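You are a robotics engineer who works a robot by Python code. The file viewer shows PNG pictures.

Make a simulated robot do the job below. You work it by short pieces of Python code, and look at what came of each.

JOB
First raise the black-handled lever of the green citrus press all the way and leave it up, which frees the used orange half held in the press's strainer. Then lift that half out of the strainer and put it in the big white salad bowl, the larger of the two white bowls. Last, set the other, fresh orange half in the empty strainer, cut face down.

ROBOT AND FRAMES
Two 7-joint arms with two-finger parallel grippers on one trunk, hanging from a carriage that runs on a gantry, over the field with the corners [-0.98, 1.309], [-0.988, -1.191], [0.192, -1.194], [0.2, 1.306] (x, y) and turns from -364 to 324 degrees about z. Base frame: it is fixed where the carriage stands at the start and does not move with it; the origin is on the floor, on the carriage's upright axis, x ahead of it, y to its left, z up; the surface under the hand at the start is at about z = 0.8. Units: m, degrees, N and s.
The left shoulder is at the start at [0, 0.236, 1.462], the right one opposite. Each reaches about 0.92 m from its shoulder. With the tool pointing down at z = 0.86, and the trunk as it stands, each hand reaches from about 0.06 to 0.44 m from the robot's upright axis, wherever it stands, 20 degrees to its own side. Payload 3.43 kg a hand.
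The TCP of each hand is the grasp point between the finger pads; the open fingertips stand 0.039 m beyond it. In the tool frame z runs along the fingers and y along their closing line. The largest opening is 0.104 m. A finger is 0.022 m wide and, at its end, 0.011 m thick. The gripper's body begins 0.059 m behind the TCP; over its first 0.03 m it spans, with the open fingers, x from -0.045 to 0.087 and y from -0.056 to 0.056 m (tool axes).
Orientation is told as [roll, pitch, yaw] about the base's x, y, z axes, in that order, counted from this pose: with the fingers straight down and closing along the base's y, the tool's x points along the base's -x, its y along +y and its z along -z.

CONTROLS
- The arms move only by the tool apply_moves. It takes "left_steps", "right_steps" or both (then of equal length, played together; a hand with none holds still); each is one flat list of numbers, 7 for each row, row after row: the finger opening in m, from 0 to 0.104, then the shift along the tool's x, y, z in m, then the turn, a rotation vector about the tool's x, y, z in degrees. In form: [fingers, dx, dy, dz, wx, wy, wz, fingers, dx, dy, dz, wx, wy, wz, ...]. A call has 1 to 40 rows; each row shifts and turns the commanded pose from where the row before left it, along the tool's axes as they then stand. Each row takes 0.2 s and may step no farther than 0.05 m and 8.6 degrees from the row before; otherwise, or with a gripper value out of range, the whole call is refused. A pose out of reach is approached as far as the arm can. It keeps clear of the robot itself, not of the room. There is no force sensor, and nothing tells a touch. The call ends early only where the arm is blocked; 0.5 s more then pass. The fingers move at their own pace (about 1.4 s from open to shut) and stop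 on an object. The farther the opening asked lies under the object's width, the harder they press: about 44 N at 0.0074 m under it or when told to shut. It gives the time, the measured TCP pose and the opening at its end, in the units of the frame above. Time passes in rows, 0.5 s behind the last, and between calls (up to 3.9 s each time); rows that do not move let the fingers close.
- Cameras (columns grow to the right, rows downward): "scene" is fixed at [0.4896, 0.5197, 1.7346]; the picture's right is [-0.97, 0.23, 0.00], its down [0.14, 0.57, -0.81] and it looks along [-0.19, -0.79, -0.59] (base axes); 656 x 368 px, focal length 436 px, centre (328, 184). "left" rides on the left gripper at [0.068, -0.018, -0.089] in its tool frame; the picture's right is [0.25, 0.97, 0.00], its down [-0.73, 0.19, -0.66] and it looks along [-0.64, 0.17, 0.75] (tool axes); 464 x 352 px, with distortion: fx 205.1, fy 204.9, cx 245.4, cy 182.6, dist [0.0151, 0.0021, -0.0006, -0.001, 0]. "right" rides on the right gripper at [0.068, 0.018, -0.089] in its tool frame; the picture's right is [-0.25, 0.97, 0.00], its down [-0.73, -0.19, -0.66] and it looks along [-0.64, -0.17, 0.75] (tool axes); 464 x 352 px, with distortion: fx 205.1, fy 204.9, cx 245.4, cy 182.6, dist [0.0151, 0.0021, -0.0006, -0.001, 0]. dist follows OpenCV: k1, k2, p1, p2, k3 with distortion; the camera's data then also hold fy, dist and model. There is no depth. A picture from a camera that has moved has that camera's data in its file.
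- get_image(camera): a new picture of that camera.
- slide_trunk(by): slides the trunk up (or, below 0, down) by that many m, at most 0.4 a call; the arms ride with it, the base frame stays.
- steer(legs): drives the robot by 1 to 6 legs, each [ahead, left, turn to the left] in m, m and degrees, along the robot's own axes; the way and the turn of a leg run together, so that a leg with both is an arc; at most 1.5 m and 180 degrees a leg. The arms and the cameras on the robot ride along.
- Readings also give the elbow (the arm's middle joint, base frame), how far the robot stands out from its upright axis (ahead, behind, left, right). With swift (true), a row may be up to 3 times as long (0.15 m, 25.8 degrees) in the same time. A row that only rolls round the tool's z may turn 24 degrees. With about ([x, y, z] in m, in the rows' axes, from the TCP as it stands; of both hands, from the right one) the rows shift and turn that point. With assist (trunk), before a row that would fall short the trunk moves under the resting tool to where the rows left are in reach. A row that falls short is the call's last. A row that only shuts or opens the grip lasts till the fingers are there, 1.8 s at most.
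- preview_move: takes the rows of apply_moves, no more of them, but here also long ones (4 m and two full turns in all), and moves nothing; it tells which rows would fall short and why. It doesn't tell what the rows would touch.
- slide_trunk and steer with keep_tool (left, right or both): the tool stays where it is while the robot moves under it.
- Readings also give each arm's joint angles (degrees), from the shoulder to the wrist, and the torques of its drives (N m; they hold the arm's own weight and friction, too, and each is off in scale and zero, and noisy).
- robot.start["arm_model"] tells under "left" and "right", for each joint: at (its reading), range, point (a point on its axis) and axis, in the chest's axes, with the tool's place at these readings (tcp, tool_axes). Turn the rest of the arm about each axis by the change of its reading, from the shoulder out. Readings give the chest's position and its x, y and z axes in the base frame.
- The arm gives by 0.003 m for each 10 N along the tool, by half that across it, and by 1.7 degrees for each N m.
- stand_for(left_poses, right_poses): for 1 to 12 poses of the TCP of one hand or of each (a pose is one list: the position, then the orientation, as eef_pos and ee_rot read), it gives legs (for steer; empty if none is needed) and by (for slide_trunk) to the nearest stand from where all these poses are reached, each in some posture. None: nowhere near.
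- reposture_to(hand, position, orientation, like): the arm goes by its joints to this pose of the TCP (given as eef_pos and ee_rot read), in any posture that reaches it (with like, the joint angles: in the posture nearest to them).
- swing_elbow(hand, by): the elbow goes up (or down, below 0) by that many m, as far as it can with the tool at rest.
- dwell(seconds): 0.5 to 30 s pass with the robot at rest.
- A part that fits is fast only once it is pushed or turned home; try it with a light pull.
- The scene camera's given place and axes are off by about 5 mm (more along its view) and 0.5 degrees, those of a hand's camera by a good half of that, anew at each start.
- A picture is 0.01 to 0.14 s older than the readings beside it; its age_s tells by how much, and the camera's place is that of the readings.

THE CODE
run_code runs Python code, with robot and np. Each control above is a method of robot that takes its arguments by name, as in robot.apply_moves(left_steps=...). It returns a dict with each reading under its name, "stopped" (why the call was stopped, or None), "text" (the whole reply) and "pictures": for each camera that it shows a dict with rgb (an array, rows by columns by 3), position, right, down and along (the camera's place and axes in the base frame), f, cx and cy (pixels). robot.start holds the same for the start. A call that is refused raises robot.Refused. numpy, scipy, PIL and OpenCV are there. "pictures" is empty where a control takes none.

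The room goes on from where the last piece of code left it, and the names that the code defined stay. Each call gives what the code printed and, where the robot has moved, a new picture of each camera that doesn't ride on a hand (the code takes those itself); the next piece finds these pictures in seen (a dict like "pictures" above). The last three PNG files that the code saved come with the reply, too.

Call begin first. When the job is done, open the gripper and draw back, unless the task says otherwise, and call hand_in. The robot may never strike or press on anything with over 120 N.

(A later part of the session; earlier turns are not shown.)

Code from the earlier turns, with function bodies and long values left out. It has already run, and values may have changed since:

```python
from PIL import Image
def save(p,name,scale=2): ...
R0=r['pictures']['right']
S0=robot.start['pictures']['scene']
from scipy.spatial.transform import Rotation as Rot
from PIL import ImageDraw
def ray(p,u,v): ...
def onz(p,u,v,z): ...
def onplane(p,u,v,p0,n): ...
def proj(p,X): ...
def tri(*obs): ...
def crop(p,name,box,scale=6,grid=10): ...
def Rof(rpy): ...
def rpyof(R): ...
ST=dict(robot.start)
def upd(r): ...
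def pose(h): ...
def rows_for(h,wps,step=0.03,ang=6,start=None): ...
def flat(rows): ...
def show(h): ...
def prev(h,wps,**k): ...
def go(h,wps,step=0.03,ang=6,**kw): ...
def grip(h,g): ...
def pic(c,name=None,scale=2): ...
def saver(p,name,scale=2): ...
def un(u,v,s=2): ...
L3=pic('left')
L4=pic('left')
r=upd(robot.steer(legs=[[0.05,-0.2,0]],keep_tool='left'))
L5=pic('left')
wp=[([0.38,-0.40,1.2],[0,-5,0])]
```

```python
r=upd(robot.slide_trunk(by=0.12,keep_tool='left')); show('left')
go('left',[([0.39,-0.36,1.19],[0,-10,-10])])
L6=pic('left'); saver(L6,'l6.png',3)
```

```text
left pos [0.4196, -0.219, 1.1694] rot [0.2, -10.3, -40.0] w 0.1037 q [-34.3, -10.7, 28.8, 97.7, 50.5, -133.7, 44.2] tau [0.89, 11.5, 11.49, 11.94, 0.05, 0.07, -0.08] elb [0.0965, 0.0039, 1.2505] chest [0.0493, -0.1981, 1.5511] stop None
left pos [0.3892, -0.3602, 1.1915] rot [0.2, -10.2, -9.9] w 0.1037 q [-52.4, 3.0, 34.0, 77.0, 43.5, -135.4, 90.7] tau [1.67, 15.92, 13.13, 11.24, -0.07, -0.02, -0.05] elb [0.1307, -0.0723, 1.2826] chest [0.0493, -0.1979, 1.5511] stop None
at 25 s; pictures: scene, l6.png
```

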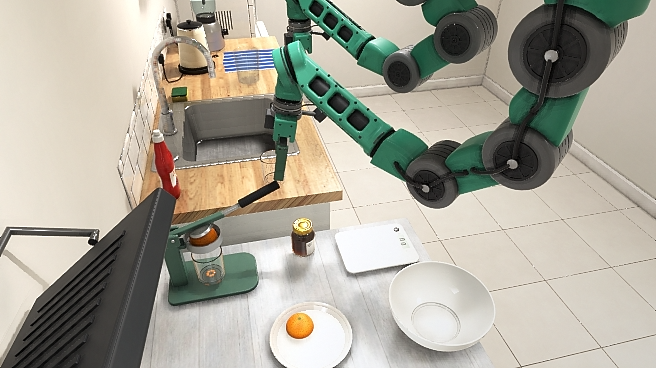

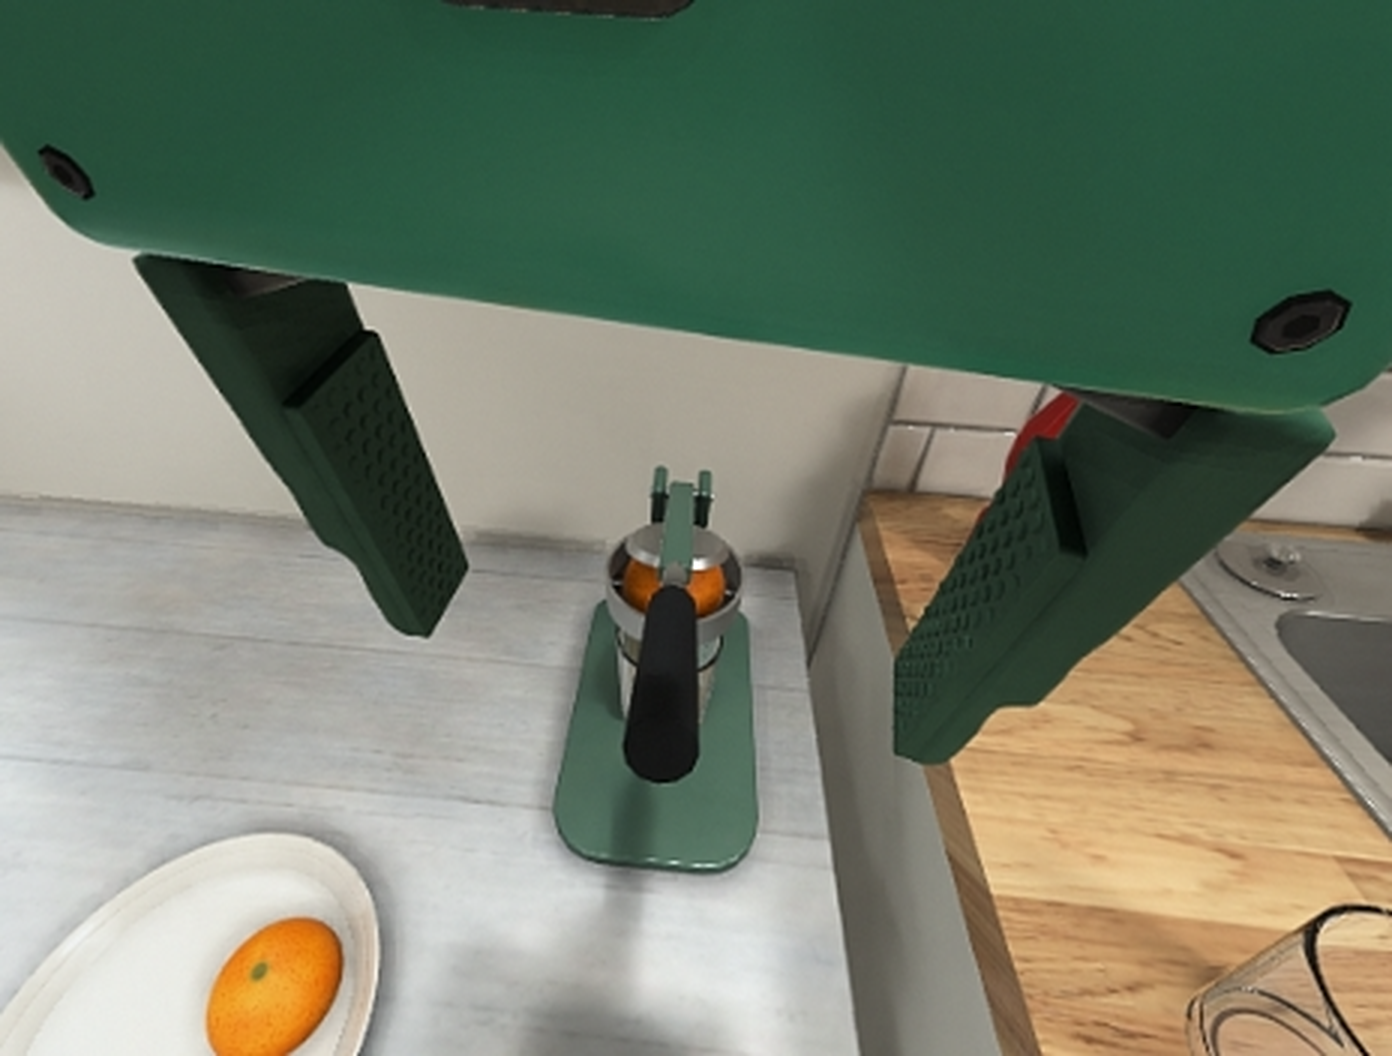

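```python
S3=seen['scene']
U=lambda p,u,v:(p,*un(u,v,3))
print(L6['position'])
print('pin',tri(U(L3,575,582),U(L4,487,531),U(L5,647,475)))
print('juice',tri(U(L3,642,794),U(L4,595,796),U(L5,701,664)))
print('handle inner',tri(U(L3,840,560),U(L4,869,451),U(L5,840,542),U(L6,672,608)))
print('green end',tri(U(L3,766,574),U(L4,764,486),U(L5,787,521),U(L6,675,573)))
print('handle end',tri((S3,277.3,183.5),U(L6,661,745)))
print('lever rear',onplane(L6,*un(683,484,3),[0.69,0,0],[1,0,0]), 'cheeks',onplane(L6,*un(660,468,3),[0.695,0,0],[1,0,0]),onplane(L6,*un(705,471,3),[0.695,0,0],[1,0,0]))
print('handle end width',onplane(L6,*un(625,745,3),[0.425,0,0],[1,0,0]),onplane(L6,*un(698,748,3),[0.425,0,0],[1,0,0]))
print('fresh top',tri((S3,299.5,318.7),U(L6,259,971)))
def cropr(p,name,box,scale=8):
    q=dict(p); q['rgb']=np.ascontiguousarray(p['rgb'][::-1,::-1]); crop(q,name,box,scale)
cropr(L4,'a.png',(140,120,310,240),8)
cropr(L6,'b.png',(180,145,270,265),8)
```

```text
[ 0.3036 -0.3634  1.2673]
pin (array([ 0.6733, -0.3448,  0.9796]), [0.002, 0.0006, 0.0026])
juice (array([ 0.6034, -0.3686,  0.8218]), [0.0011, 0.0007, 0.0005])
handle inner (array([ 0.4976, -0.3644,  1.0499]), [0.0018, 0.0021, 0.001, 0.0014])
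green end (array([ 0.5416, -0.3668,  1.0264]), [0.001, 0.0022, 0.0016, 0.0015])
handle end (array([ 0.4076, -0.3664,  1.0922]), [0.0033, 0.0033])
lever rear [ 0.69   -0.3678  0.9781] cheeks [ 0.695  -0.3489  0.9881] [ 0.695  -0.384   0.9887]
handle end width [ 0.425  -0.3521  1.0534] [ 0.425  -0.379   1.0564]
fresh top (array([ 0.3992, -0.1515,  0.8318]), [0.0041, 0.0041])
at 25 s; pictures: a.png, b.png
```

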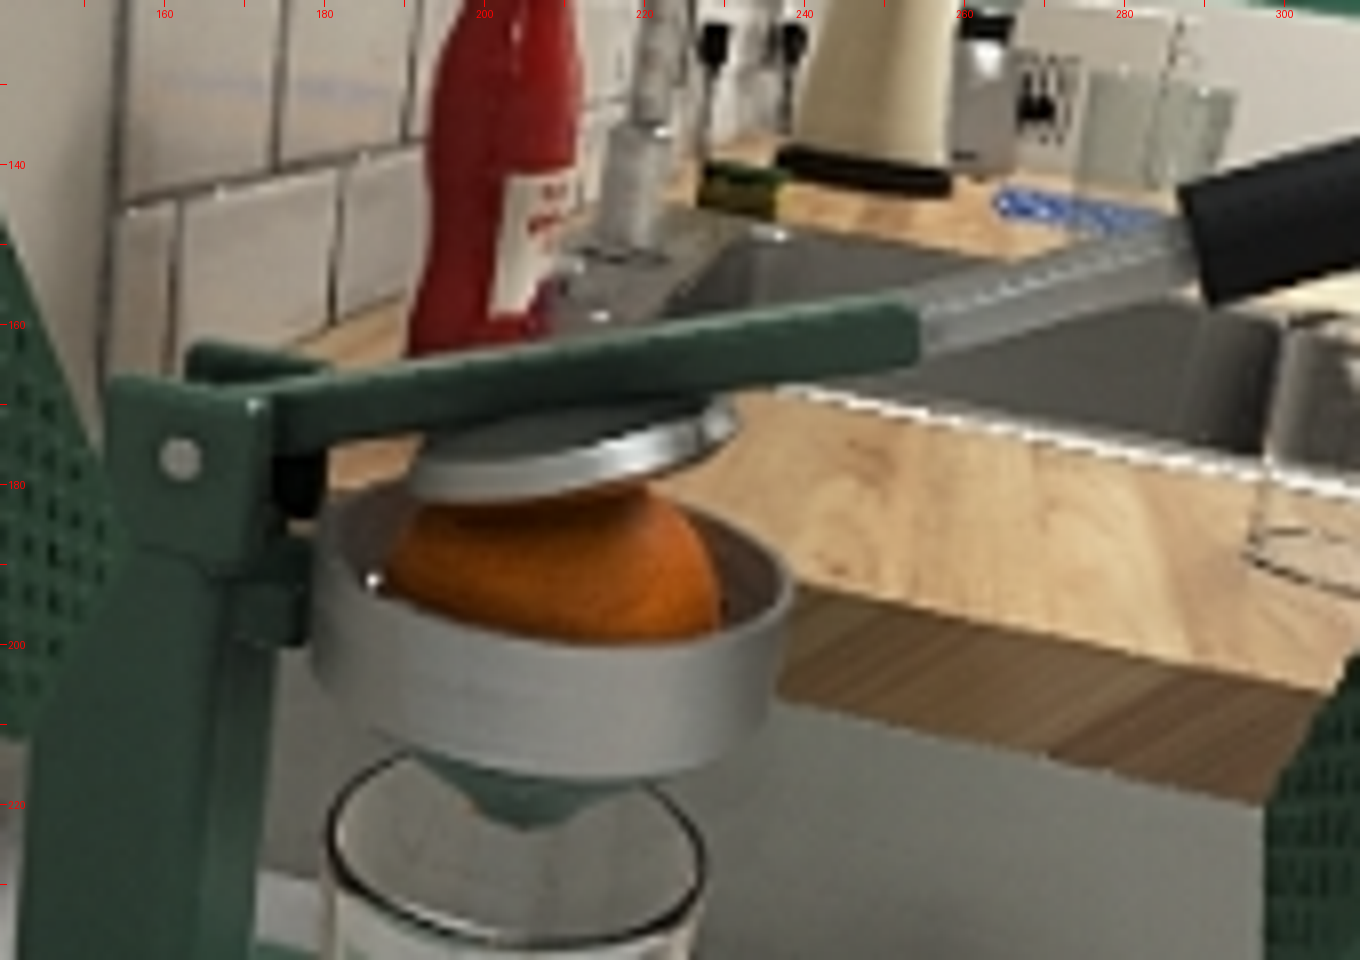

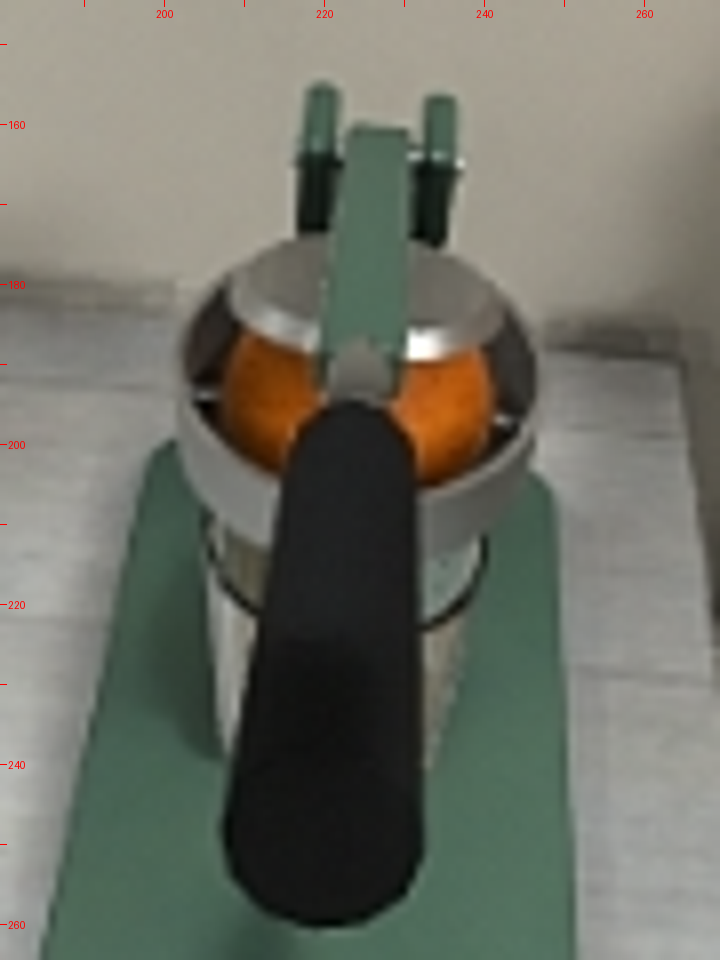

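```python
print('wall/counter corner',tri(U(L6,862,493),U(L5,767,421)))
print('table back edge',onz(L6,*un(100,508,3),0.8),onz(L6,*un(790,570,3),0.8),onz(L5,*un(300,620,3),0.8))
print('faucet tip',tri((S3,212.5,77),U(L3,957,402)))
H=np.array([0.6735,-0.366,0.979])
G0=np.array([0.455,-0.366,1.072])
def Ry(a): return Rot.from_euler('y',a,degrees=True).as_matrix()
def arc(a,G=None,Rg=None):
    G=G0 if G is None else G; Rg=Rof([-90,27,0]) if Rg is None else Rg
    return H+Ry(a)@(G-H),Ry(a)@Rg
poses=[[*map(float,arc(a)[0]),*map(float,rpyof(arc(a)[1]))] for a in (0,20,40,60,80,95)]
poses.append([0.455,-0.28,1.072,-90,27,0]); 
p=arc(90); poses.append([float(p[0][0]),-0.28,float(p[0][2]),*map(float,rpyof(p[1]))])
print(np.array(poses))
print(robot.stand_for(left_poses=poses)['text'])
```

```text
wall/counter corner (array([ 0.785 , -0.5397,  0.9154]), [0.0012, 0.0012])
table back edge [0.7936 0.2791 0.8   ] [ 0.7892 -0.4925  0.8   ] [ 0.8077 -0.0674  0.8   ]
faucet tip (array([ 0.5371, -0.9994,  1.137 ]), [0.0124, 0.0124])
[[   0.455    -0.366     1.072   -90.       27.        0.    ]
 [   0.5      -0.366     1.1411  -90.       47.        0.    ]
 [   0.5659   -0.366     1.1907  -90.       67.        0.    ]
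 [   0.6448   -0.366     1.2147  -90.       87.        0.    ]
 [   0.7271   -0.366     1.2103   90.       73.      180.    ]
 [   0.7852   -0.366     1.1886   90.       58.     -180.    ]
 [   0.455    -0.28      1.072   -90.       27.        0.    ]
 [   0.7665   -0.28      1.1975   90.       63.      180.    ]]
legs: [[0.1418, -0.0747, 0.0], [0.0, 0.0, -15.0]]
by: -0.2
at 25 s; pictures: scene
```

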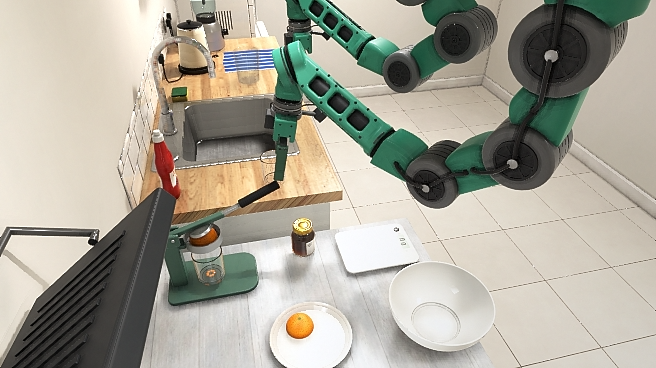

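```python
G0=np.array([0.4753,-0.366,1.0613])
def lev(a,tw=None,back=0.0,g=None):
    if tw is None: tw=min(30,5+a*25/70)
    R=Ry(a)@Rof([-90,27,0])
    best=None
    for s in (1,-1):
        Rt=R@Rot.from_euler('x',s*tw,degrees=True).as_matrix()
        if Rt[:,2]@(Ry(a)@np.array([0.454,0,0.891]))>=-1e-9: best=Rt
    P=H+Ry(a)@(G0-H)-best[:,2]*(0.012+back)
    return (P,best) if g is None else (P,best,g)
def pl(w): return [*map(float,w[0]),*map(float,rpyof(w[1]))]
poses=[pl(lev(a)) for a in (0,20,40,60,75,88)]+[pl(lev(0,back=0.08)),pl(lev(85,back=0.08))]
print(np.array(poses))
for a in (0,40,85): print(lev(a)[1][:,2], 'wrist',lev(a)[0]-0.2145*lev(a)[1][:,2])
print(robot.stand_for(left_poses=poses)['text'])
```

```text
[[   0.4748   -0.354     1.0604  -95.       27.        0.    ]
 [   0.5136   -0.3543    1.1224 -102.1429   47.        0.    ]
 [   0.5709   -0.3547    1.1679 -109.2857   67.        0.    ]
 [   0.6403   -0.3553    1.1915 -116.4286   87.       -0.    ]
 [   0.6958   -0.3556    1.193    60.       78.      180.    ]
 [   0.7434   -0.3556    1.1825   60.       65.      180.    ]
 [   0.4717   -0.2744    1.0542  -95.       27.        0.    ]
 [   0.6956   -0.2863    1.2009   60.       68.      180.    ]]
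[ 0.0396 -0.9962  0.0777] wrist [ 0.4663 -0.1404  1.0437]
[ 0.304  -0.9439  0.1291] wrist [ 0.5057 -0.1522  1.1402]
[ 0.4636 -0.866  -0.1873] wrist [ 0.6332 -0.1698  1.226 ]
legs: [[0.1419, 0.0003, 0.0]]
by: -0.1
at 25 s; pictures: scene
```

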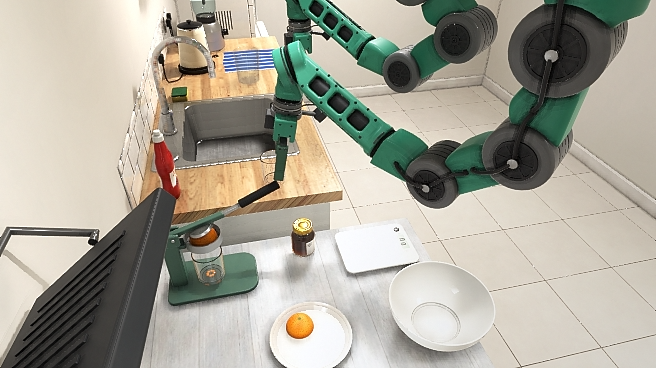

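```python
show('right')
wp=[([0.10,-0.80,1.25],[0,0,-30])]
r=prev('right',wp)
if 'every row' in r['text']: go('right',wp)
go('left',[([0.47,-0.20,1.19],[-30,0,-10])])
```

```text
right pos [0.2712, -0.718, 1.2517] rot [0.1, -0.1, -0.1] w 0.1042 q [52.1, -48.9, 85.5, 79.1, 113.3, 155.6, 61.2] tau [0.45, 8.9, 19.89, 12.77, 0.09, 0.2, -0.17] elb [0.0515, -0.4394, 1.3365] chest [0.0493, -0.1979, 1.5511] stop None
every row is in reach
right pos [0.1003, -0.8007, 1.2522] rot [-0.2, -0.1, -30.0] w 0.1042 q [82.1, -45.1, 83.3, 78.1, 112.3, 156.7, 60.1] tau [-0.34, 9.12, 19.78, 13.2, -0.02, 0.04, -0.07] elb [0.0538, -0.4485, 1.3333] chest [0.0494, -0.1981, 1.5511] stop None
left pos [0.4708, -0.2005, 1.1887] rot [-30.2, 0.0, -10.2] w 0.1037 q [-16.6, -5.6, 35.0, 83.1, 81.6, -134.8, 67.3] tau [0.63, 13.42, 12.77, 10.57, 0.54, 0.48, -0.11] elb [0.1436, 0.0123, 1.267] chest [0.0499, -0.1974, 1.549] stop None
at 29 s; pictures: scene
```

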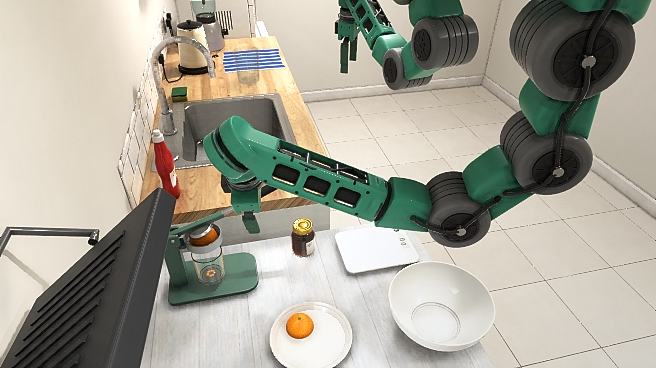

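```python
wp=[([0.47,-0.24,1.10],[-80,20,0])]
r=prev('left',wp)
if 'every row' in r['text']:
    go('left',wp)
    r=upd(robot.steer(legs=[[0.135,0,0]],keep_tool='left')); show('left')
    r=upd(robot.slide_trunk(by=-0.08,keep_tool='left')); show('left'); show('right')
    prev('left',[lev(0,back=0.08),lev(0)]+[lev(a) for a in range(10,91,10)]+[lev(88,back=0.08)])
```

```text
every row is in reach
left pos [0.47, -0.2377, 1.1008] rot [-79.6, 19.7, 0.7] w 0.1037 q [-8.6, -2.4, 17.4, 64.6, 111.9, -99.5, 41.3] tau [0.6, 12.83, 11.02, 10.61, 1.21, 0.35, -0.02] elb [0.1197, 0.0265, 1.2406] chest [0.0499, -0.1974, 1.549] stop None
left pos [0.4691, -0.2389, 1.0992] rot [-79.8, 19.9, 0.3] w 0.1037 q [-12.4, -28.2, 20.7, 87.0, 110.7, -95.0, 39.9] tau [1.18, 5.87, 8.59, 10.9, 1.29, 0.37, -0.08] elb [0.1266, 0.0498, 1.242] chest [0.1843, -0.197, 1.548] stop None
left pos [0.4695, -0.2388, 1.0991] rot [-79.8, 19.9, 0.3] w 0.1037 q [-12.3, -32.4, 24.0, 99.0, 109.8, -97.3, 51.9] tau [0.93, 6.02, 8.51, 11.09, 1.25, 0.61, -0.15] elb [0.1169, 0.0541, 1.1703] chest [0.1846, -0.1977, 1.4721] stop None
right pos [0.2343, -0.801, 1.1713] rot [-0.3, 0.0, -29.9] w 0.1042 q [82.0, -45.8, 84.2, 77.4, 113.4, 155.4, 61.3] tau [0.17, 9.96, 19.54, 13.45, 0.11, 0.03, -0.06] elb [0.1857, -0.4457, 1.2561] chest [0.1846, -0.1977, 1.4721] stop None
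every row is in reach
at 37 s; pictures: scene
```

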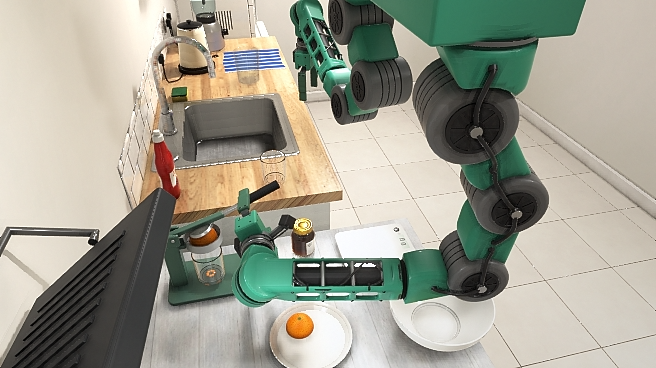

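```python
go('left',[lev(0,back=0.07,g=0.06)],step=0.02,ang=4)
L7=pic('left')
def overlay(p,name,pts=(),lines=(),scale=3,rot=0):
    im=Image.fromarray(p['rgb']); im=im.resize((im.width*scale,im.height*scale),Image.BICUBIC); d=ImageDraw.Draw(im)
    for X in pts:
        u,v=(proj(p,np.array(X,float))[0]+.5)*scale; d.ellipse([u-3,v-3,u+3,v+3],outline=(255,0,255),width=2)
    for l in lines:
        uv=(proj(p,np.array(l,float))+.5)*scale; d.line([tuple(x) for x in uv],fill=(0,255,255),width=1)
    if rot: im=im.rotate(rot,expand=True)
    im.save(name)
LP=np.array([H,[0.5416,-0.366,1.0264],[0.4976,-0.366,1.05],[0.41,-0.366,1.0945]])
def levline(a): 
    Q=H+(LP-H)@Ry(a).T
    return Q
overlay(L7,'l.png',pts=list(levline(0))+[H+[0,0.0215,0]],lines=[levline(0)],rot=-90)
```

```text
left pos [0.4716, -0.2833, 1.0553] rot [-95.0, 26.8, -0.1] w 0.0604 q [-21.1, -26.0, 16.7, 86.2, 123.4, -81.0, 34.1] tau [0.92, 5.88, 8.33, 10.77, 1.23, 0.28, -0.12] elb [0.131, 0.0567, 1.1625] chest [0.1845, -0.1977, 1.4721] stop None
at 38 s; pictures: scene, l.png
```

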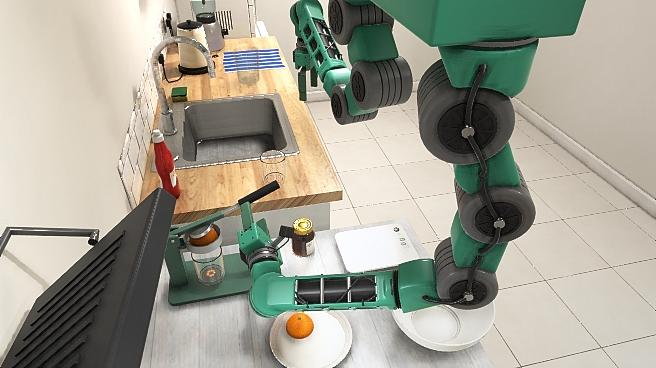

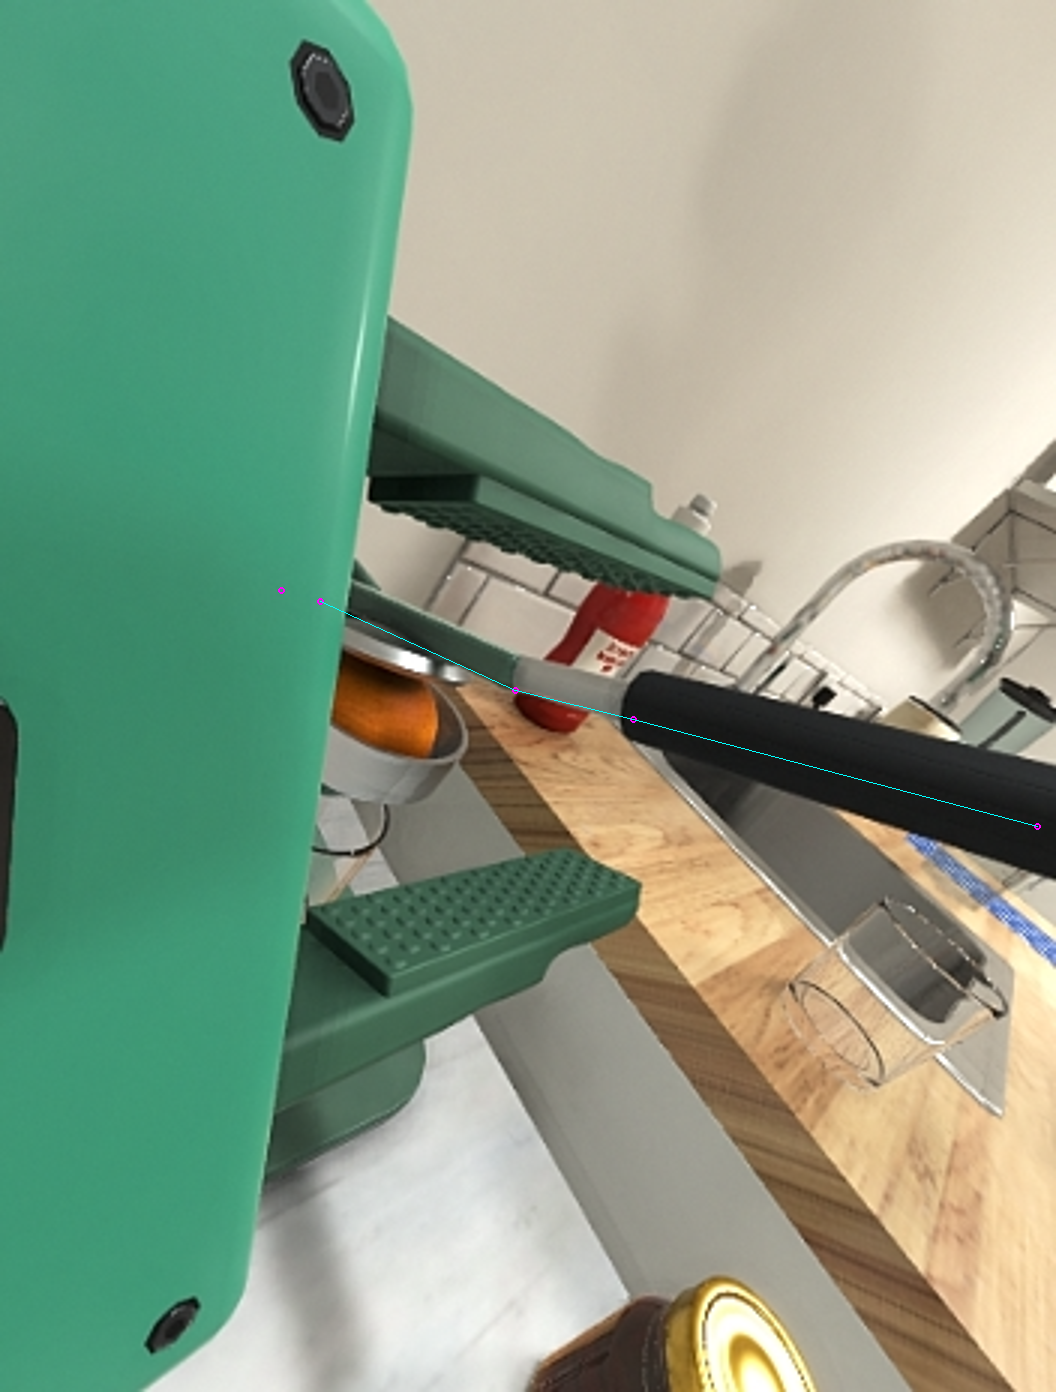

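```python
G0=np.array([0.4763,-0.366,1.0638])
go('left',[lev(0,g=0.06)],step=0.012,ang=4)
L8=pic('left')
overlay(L8,'l.png',pts=list(levline(0)),lines=[levline(0)],rot=-90)
crop(seen['scene'],'s.png',(150,150,310,310),6)
```

```text
left pos [0.475, -0.356, 1.0644] rot [-94.9, 26.7, -0.1] w 0.0604 q [-32.4, -20.3, 17.0, 82.3, 120.9, -67.1, 29.2] tau [0.47, 7.25, 9.56, 11.35, 0.95, 0.16, -0.05] elb [0.1601, 0.0531, 1.1585] chest [0.1846, -0.1978, 1.4721] stop None
at 40 s; pictures: scene, l.png, s.png
```

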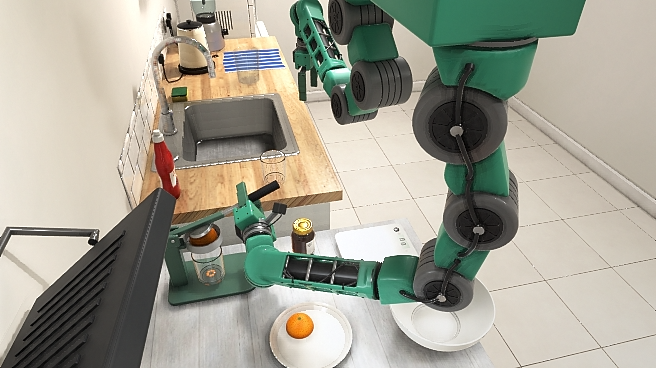

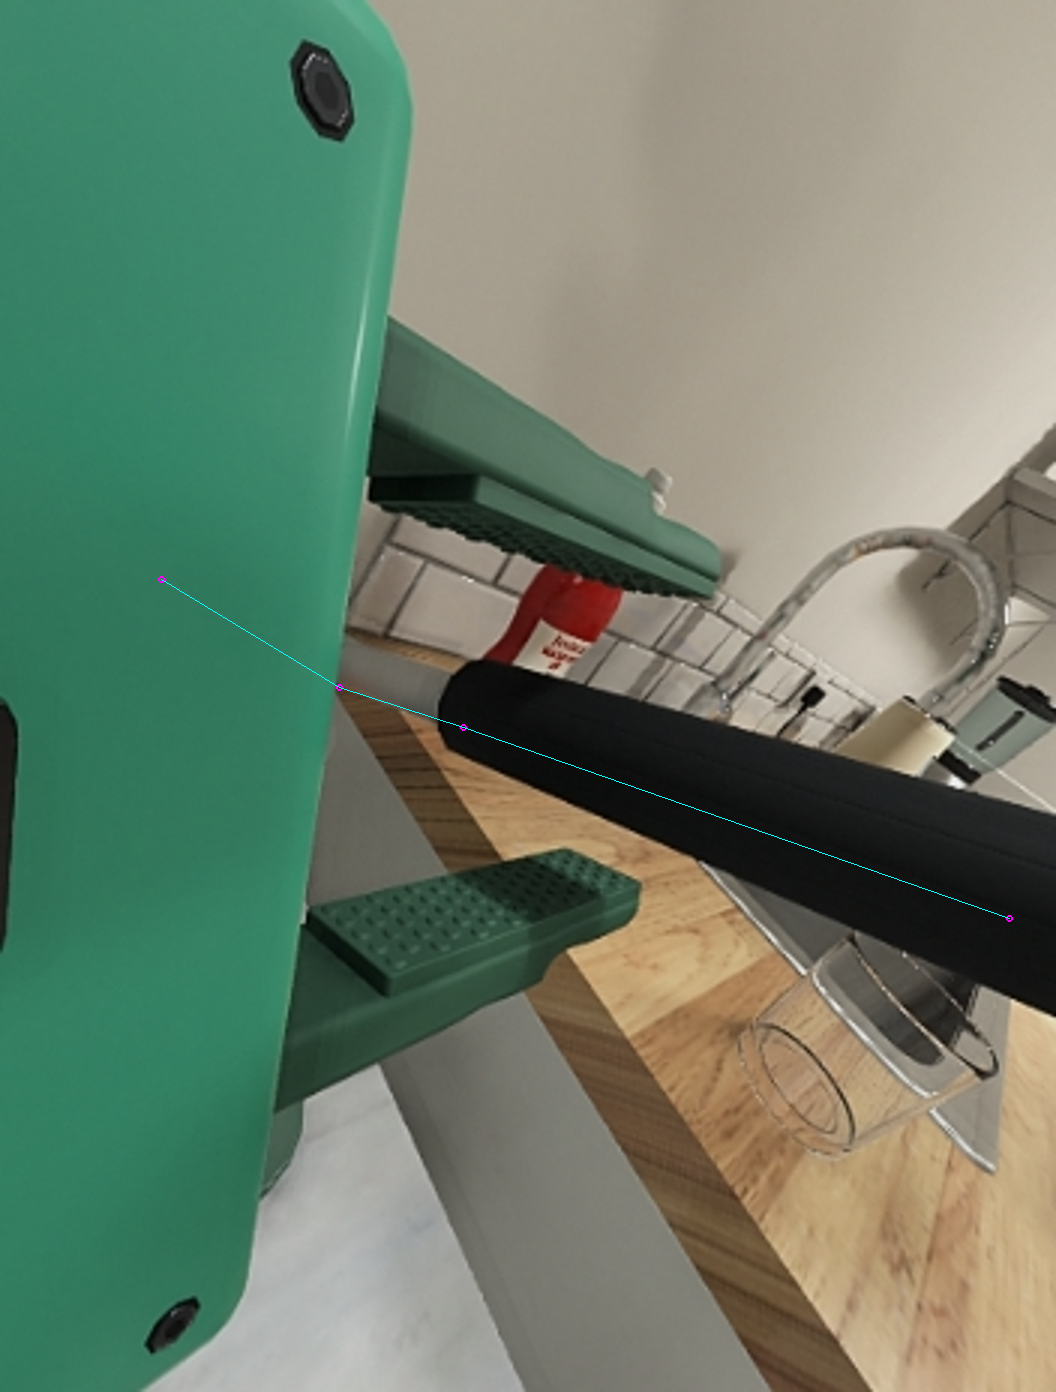

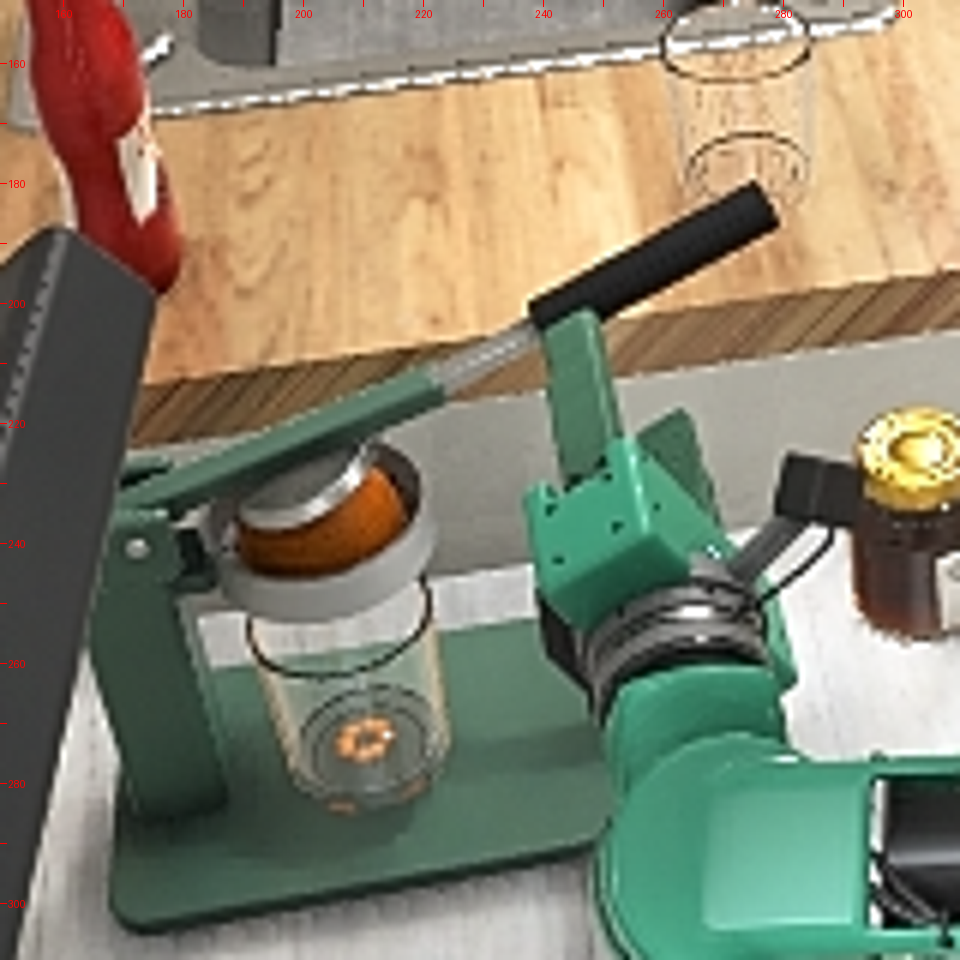

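```python
S4=seen['scene']
def tips(h,w=None):
    P,R=pose(h); w=ST[h+'_width'] if w is None else w
    out=[]
    for s in (1,-1):
        out.append([P+R@np.array(v) for v in [(0.011,s*w/2,-0.02),(0.011,s*w/2,0.039),(-0.011,s*w/2,0.039),(-0.011,s*w/2,-0.02)]])
    return out
overlay(L8,'l.png',pts=list(levline(0)),lines=[levline(0)]+tips('left'),rot=-90)
overlay(S4,'s.png',pts=list(levline(0))+[H+[0,0.0215,0],[0.6034,-0.3686,0.8218]],lines=[levline(0)]+tips('left'),scale=6)
Image.open('s.png').crop((900,900,1860,1860)).save('s.png')
def un90(X,Y,s=3): # from picture rotated by -90
    return ((Y+.5)/s-.5, 351-((X+.5)/s-.5))
print(tri((L7,*un90(636,708)),(L8,*un90(462,705))))
print(tri((L7,*un90(636,708)),(L8,*un90(462,705)),U(L6,672,608),U(L4,869,451)))
```

```text
(array([ 0.498 , -0.3625,  1.0546]), [0.0008, 0.0008])
(array([ 0.4974, -0.3644,  1.0525]), [0.0014, 0.003, 0.0023, 0.0025])
at 40 s; pictures: l.png, s.png
```

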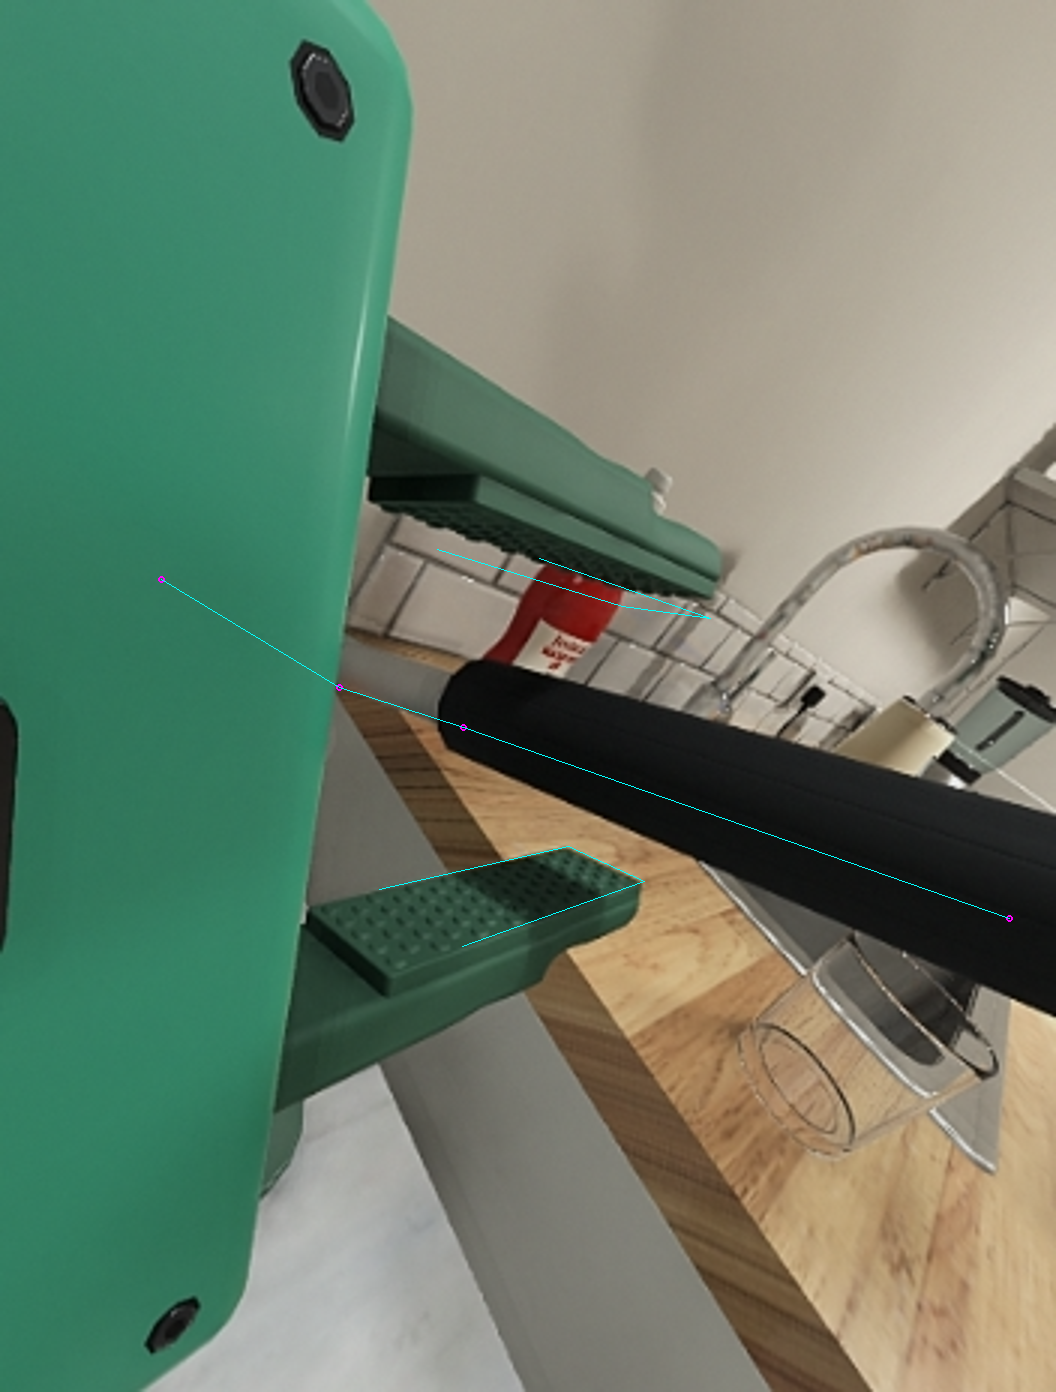

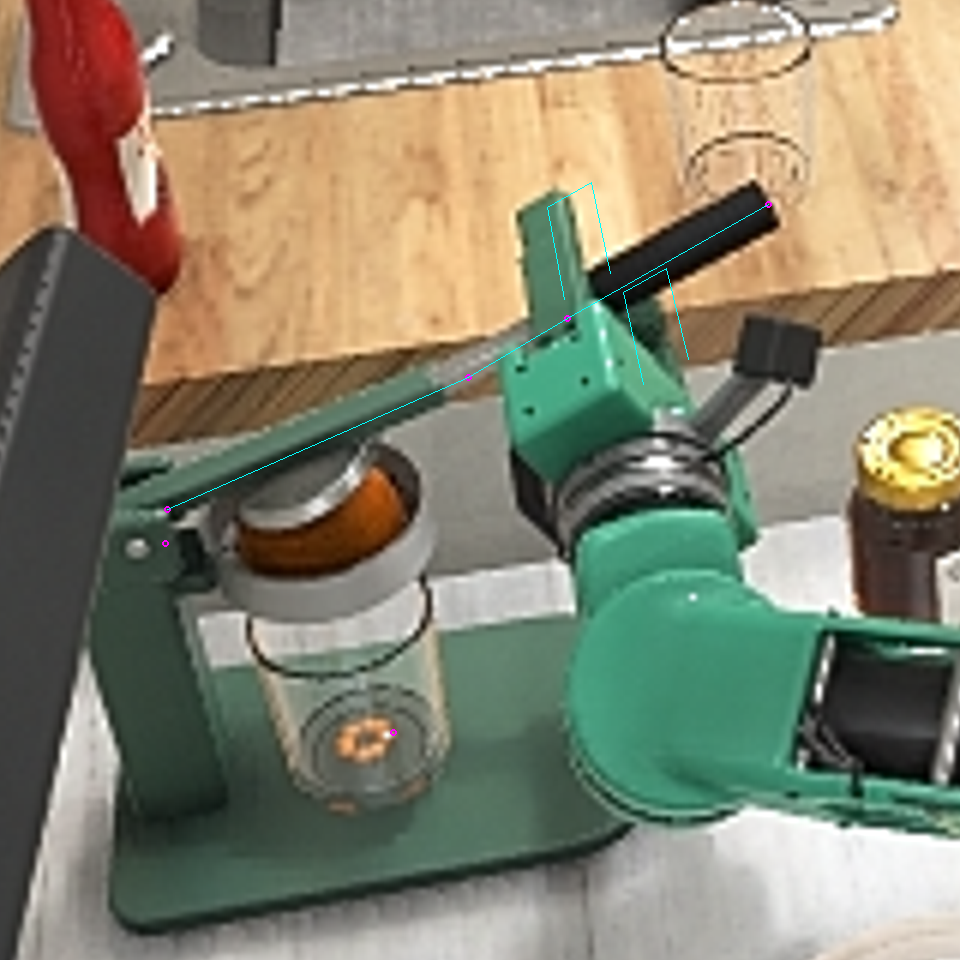

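```python
grip('left',0.029)
go('left',[lev(a,g=0.029) for a in np.arange(2,25.1,2)])
L9=pic('left'); save(L9,'l.png',2)
crop(pic('scene'),'s.png',(140,110,320,310),5)
```

```text
left pos [0.4748, -0.3556, 1.0643] rot [-94.7, 27.3, 0.0] w 0.0293 q [-32.4, -20.4, 17.1, 82.4, 120.7, -67.0, 29.8] tau [0.6, 7.86, 10.0, 11.44, 0.98, 0.03, -0.19] elb [0.1605, 0.0517, 1.1558] chest [0.1846, -0.1977, 1.4721] stop None
left pos [0.5248, -0.3535, 1.1317] rot [-104.1, 51.1, -0.3] w 0.0299 q [-31.2, -21.8, 22.4, 85.9, 120.2, -57.7, 54.9] tau [0.95, 8.98, 10.76, 12.53, 1.24, 0.42, -0.15] elb [0.1636, 0.0477, 1.1624] chest [0.1843, -0.1976, 1.4721] stop None
at 43 s; pictures: scene, l.png, s.png
```

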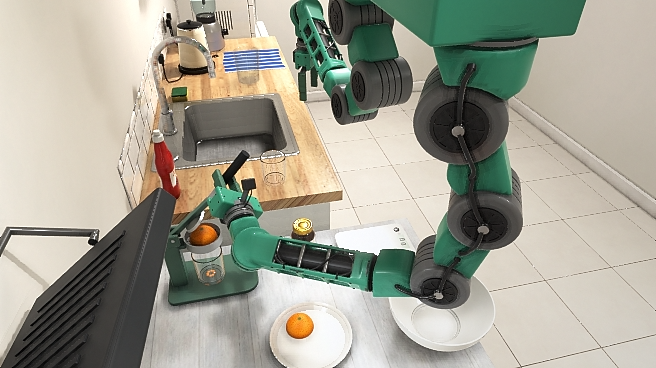

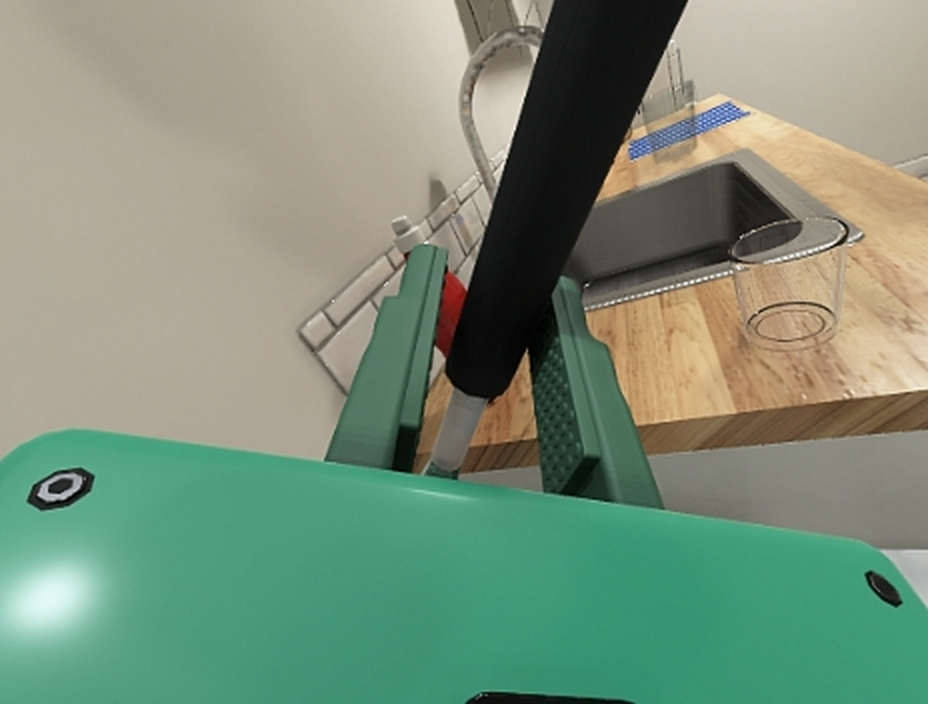

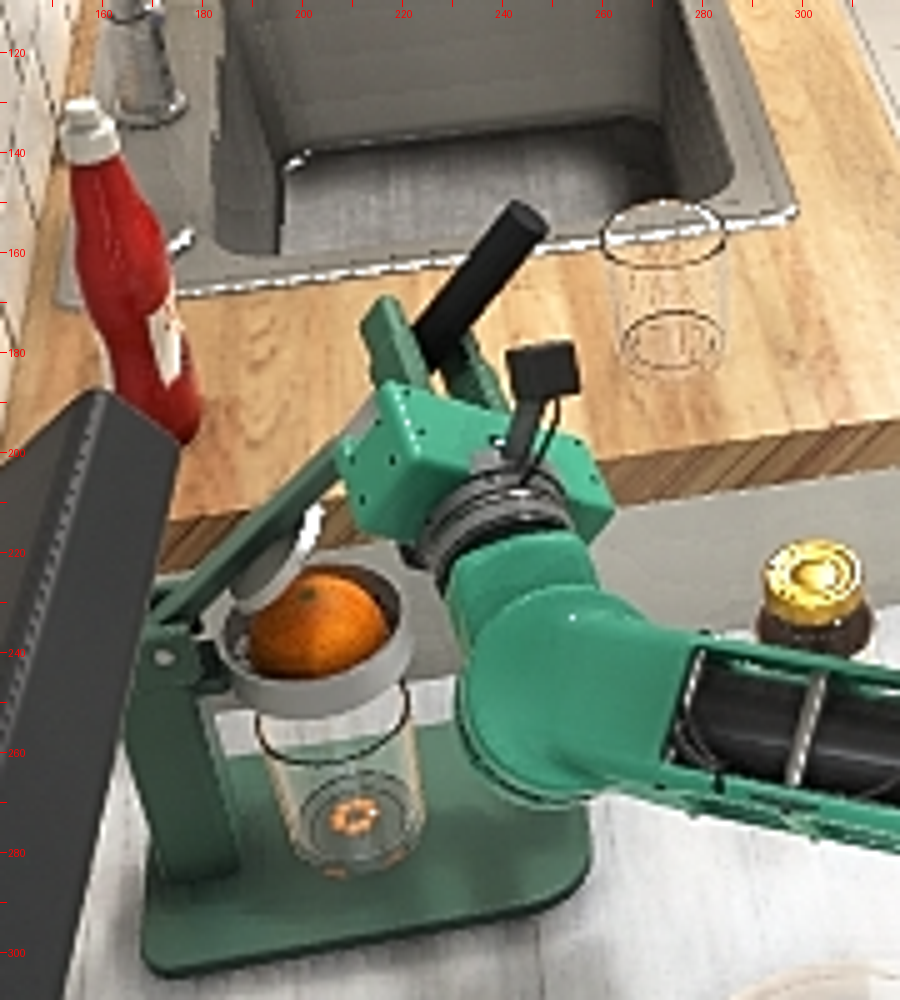

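```python
go('left',[lev(a,g=0.029) for a in np.arange(26,60.1,2)])
L10=pic('left'); save(L10,'l.png',2)
S5=pic('scene');crop(S5,'s.png',(120,110,300,310),5)
print(lev(60)[0])
```

```text
left pos [0.6449, -0.3559, 1.1947] rot [-111.1, 87.0, 4.9] w 0.0292 q [-28.7, -18.2, 37.6, 78.2, 91.9, -41.3, 109.3] tau [0.67, 12.27, 12.41, 12.01, 0.8, 0.66, -0.13] elb [0.2196, 0.02, 1.1772] chest [0.1845, -0.1977, 1.4721] stop None
[ 0.643  -0.3553  1.1919]
at 48 s; pictures: scene, l.png, s.png
```

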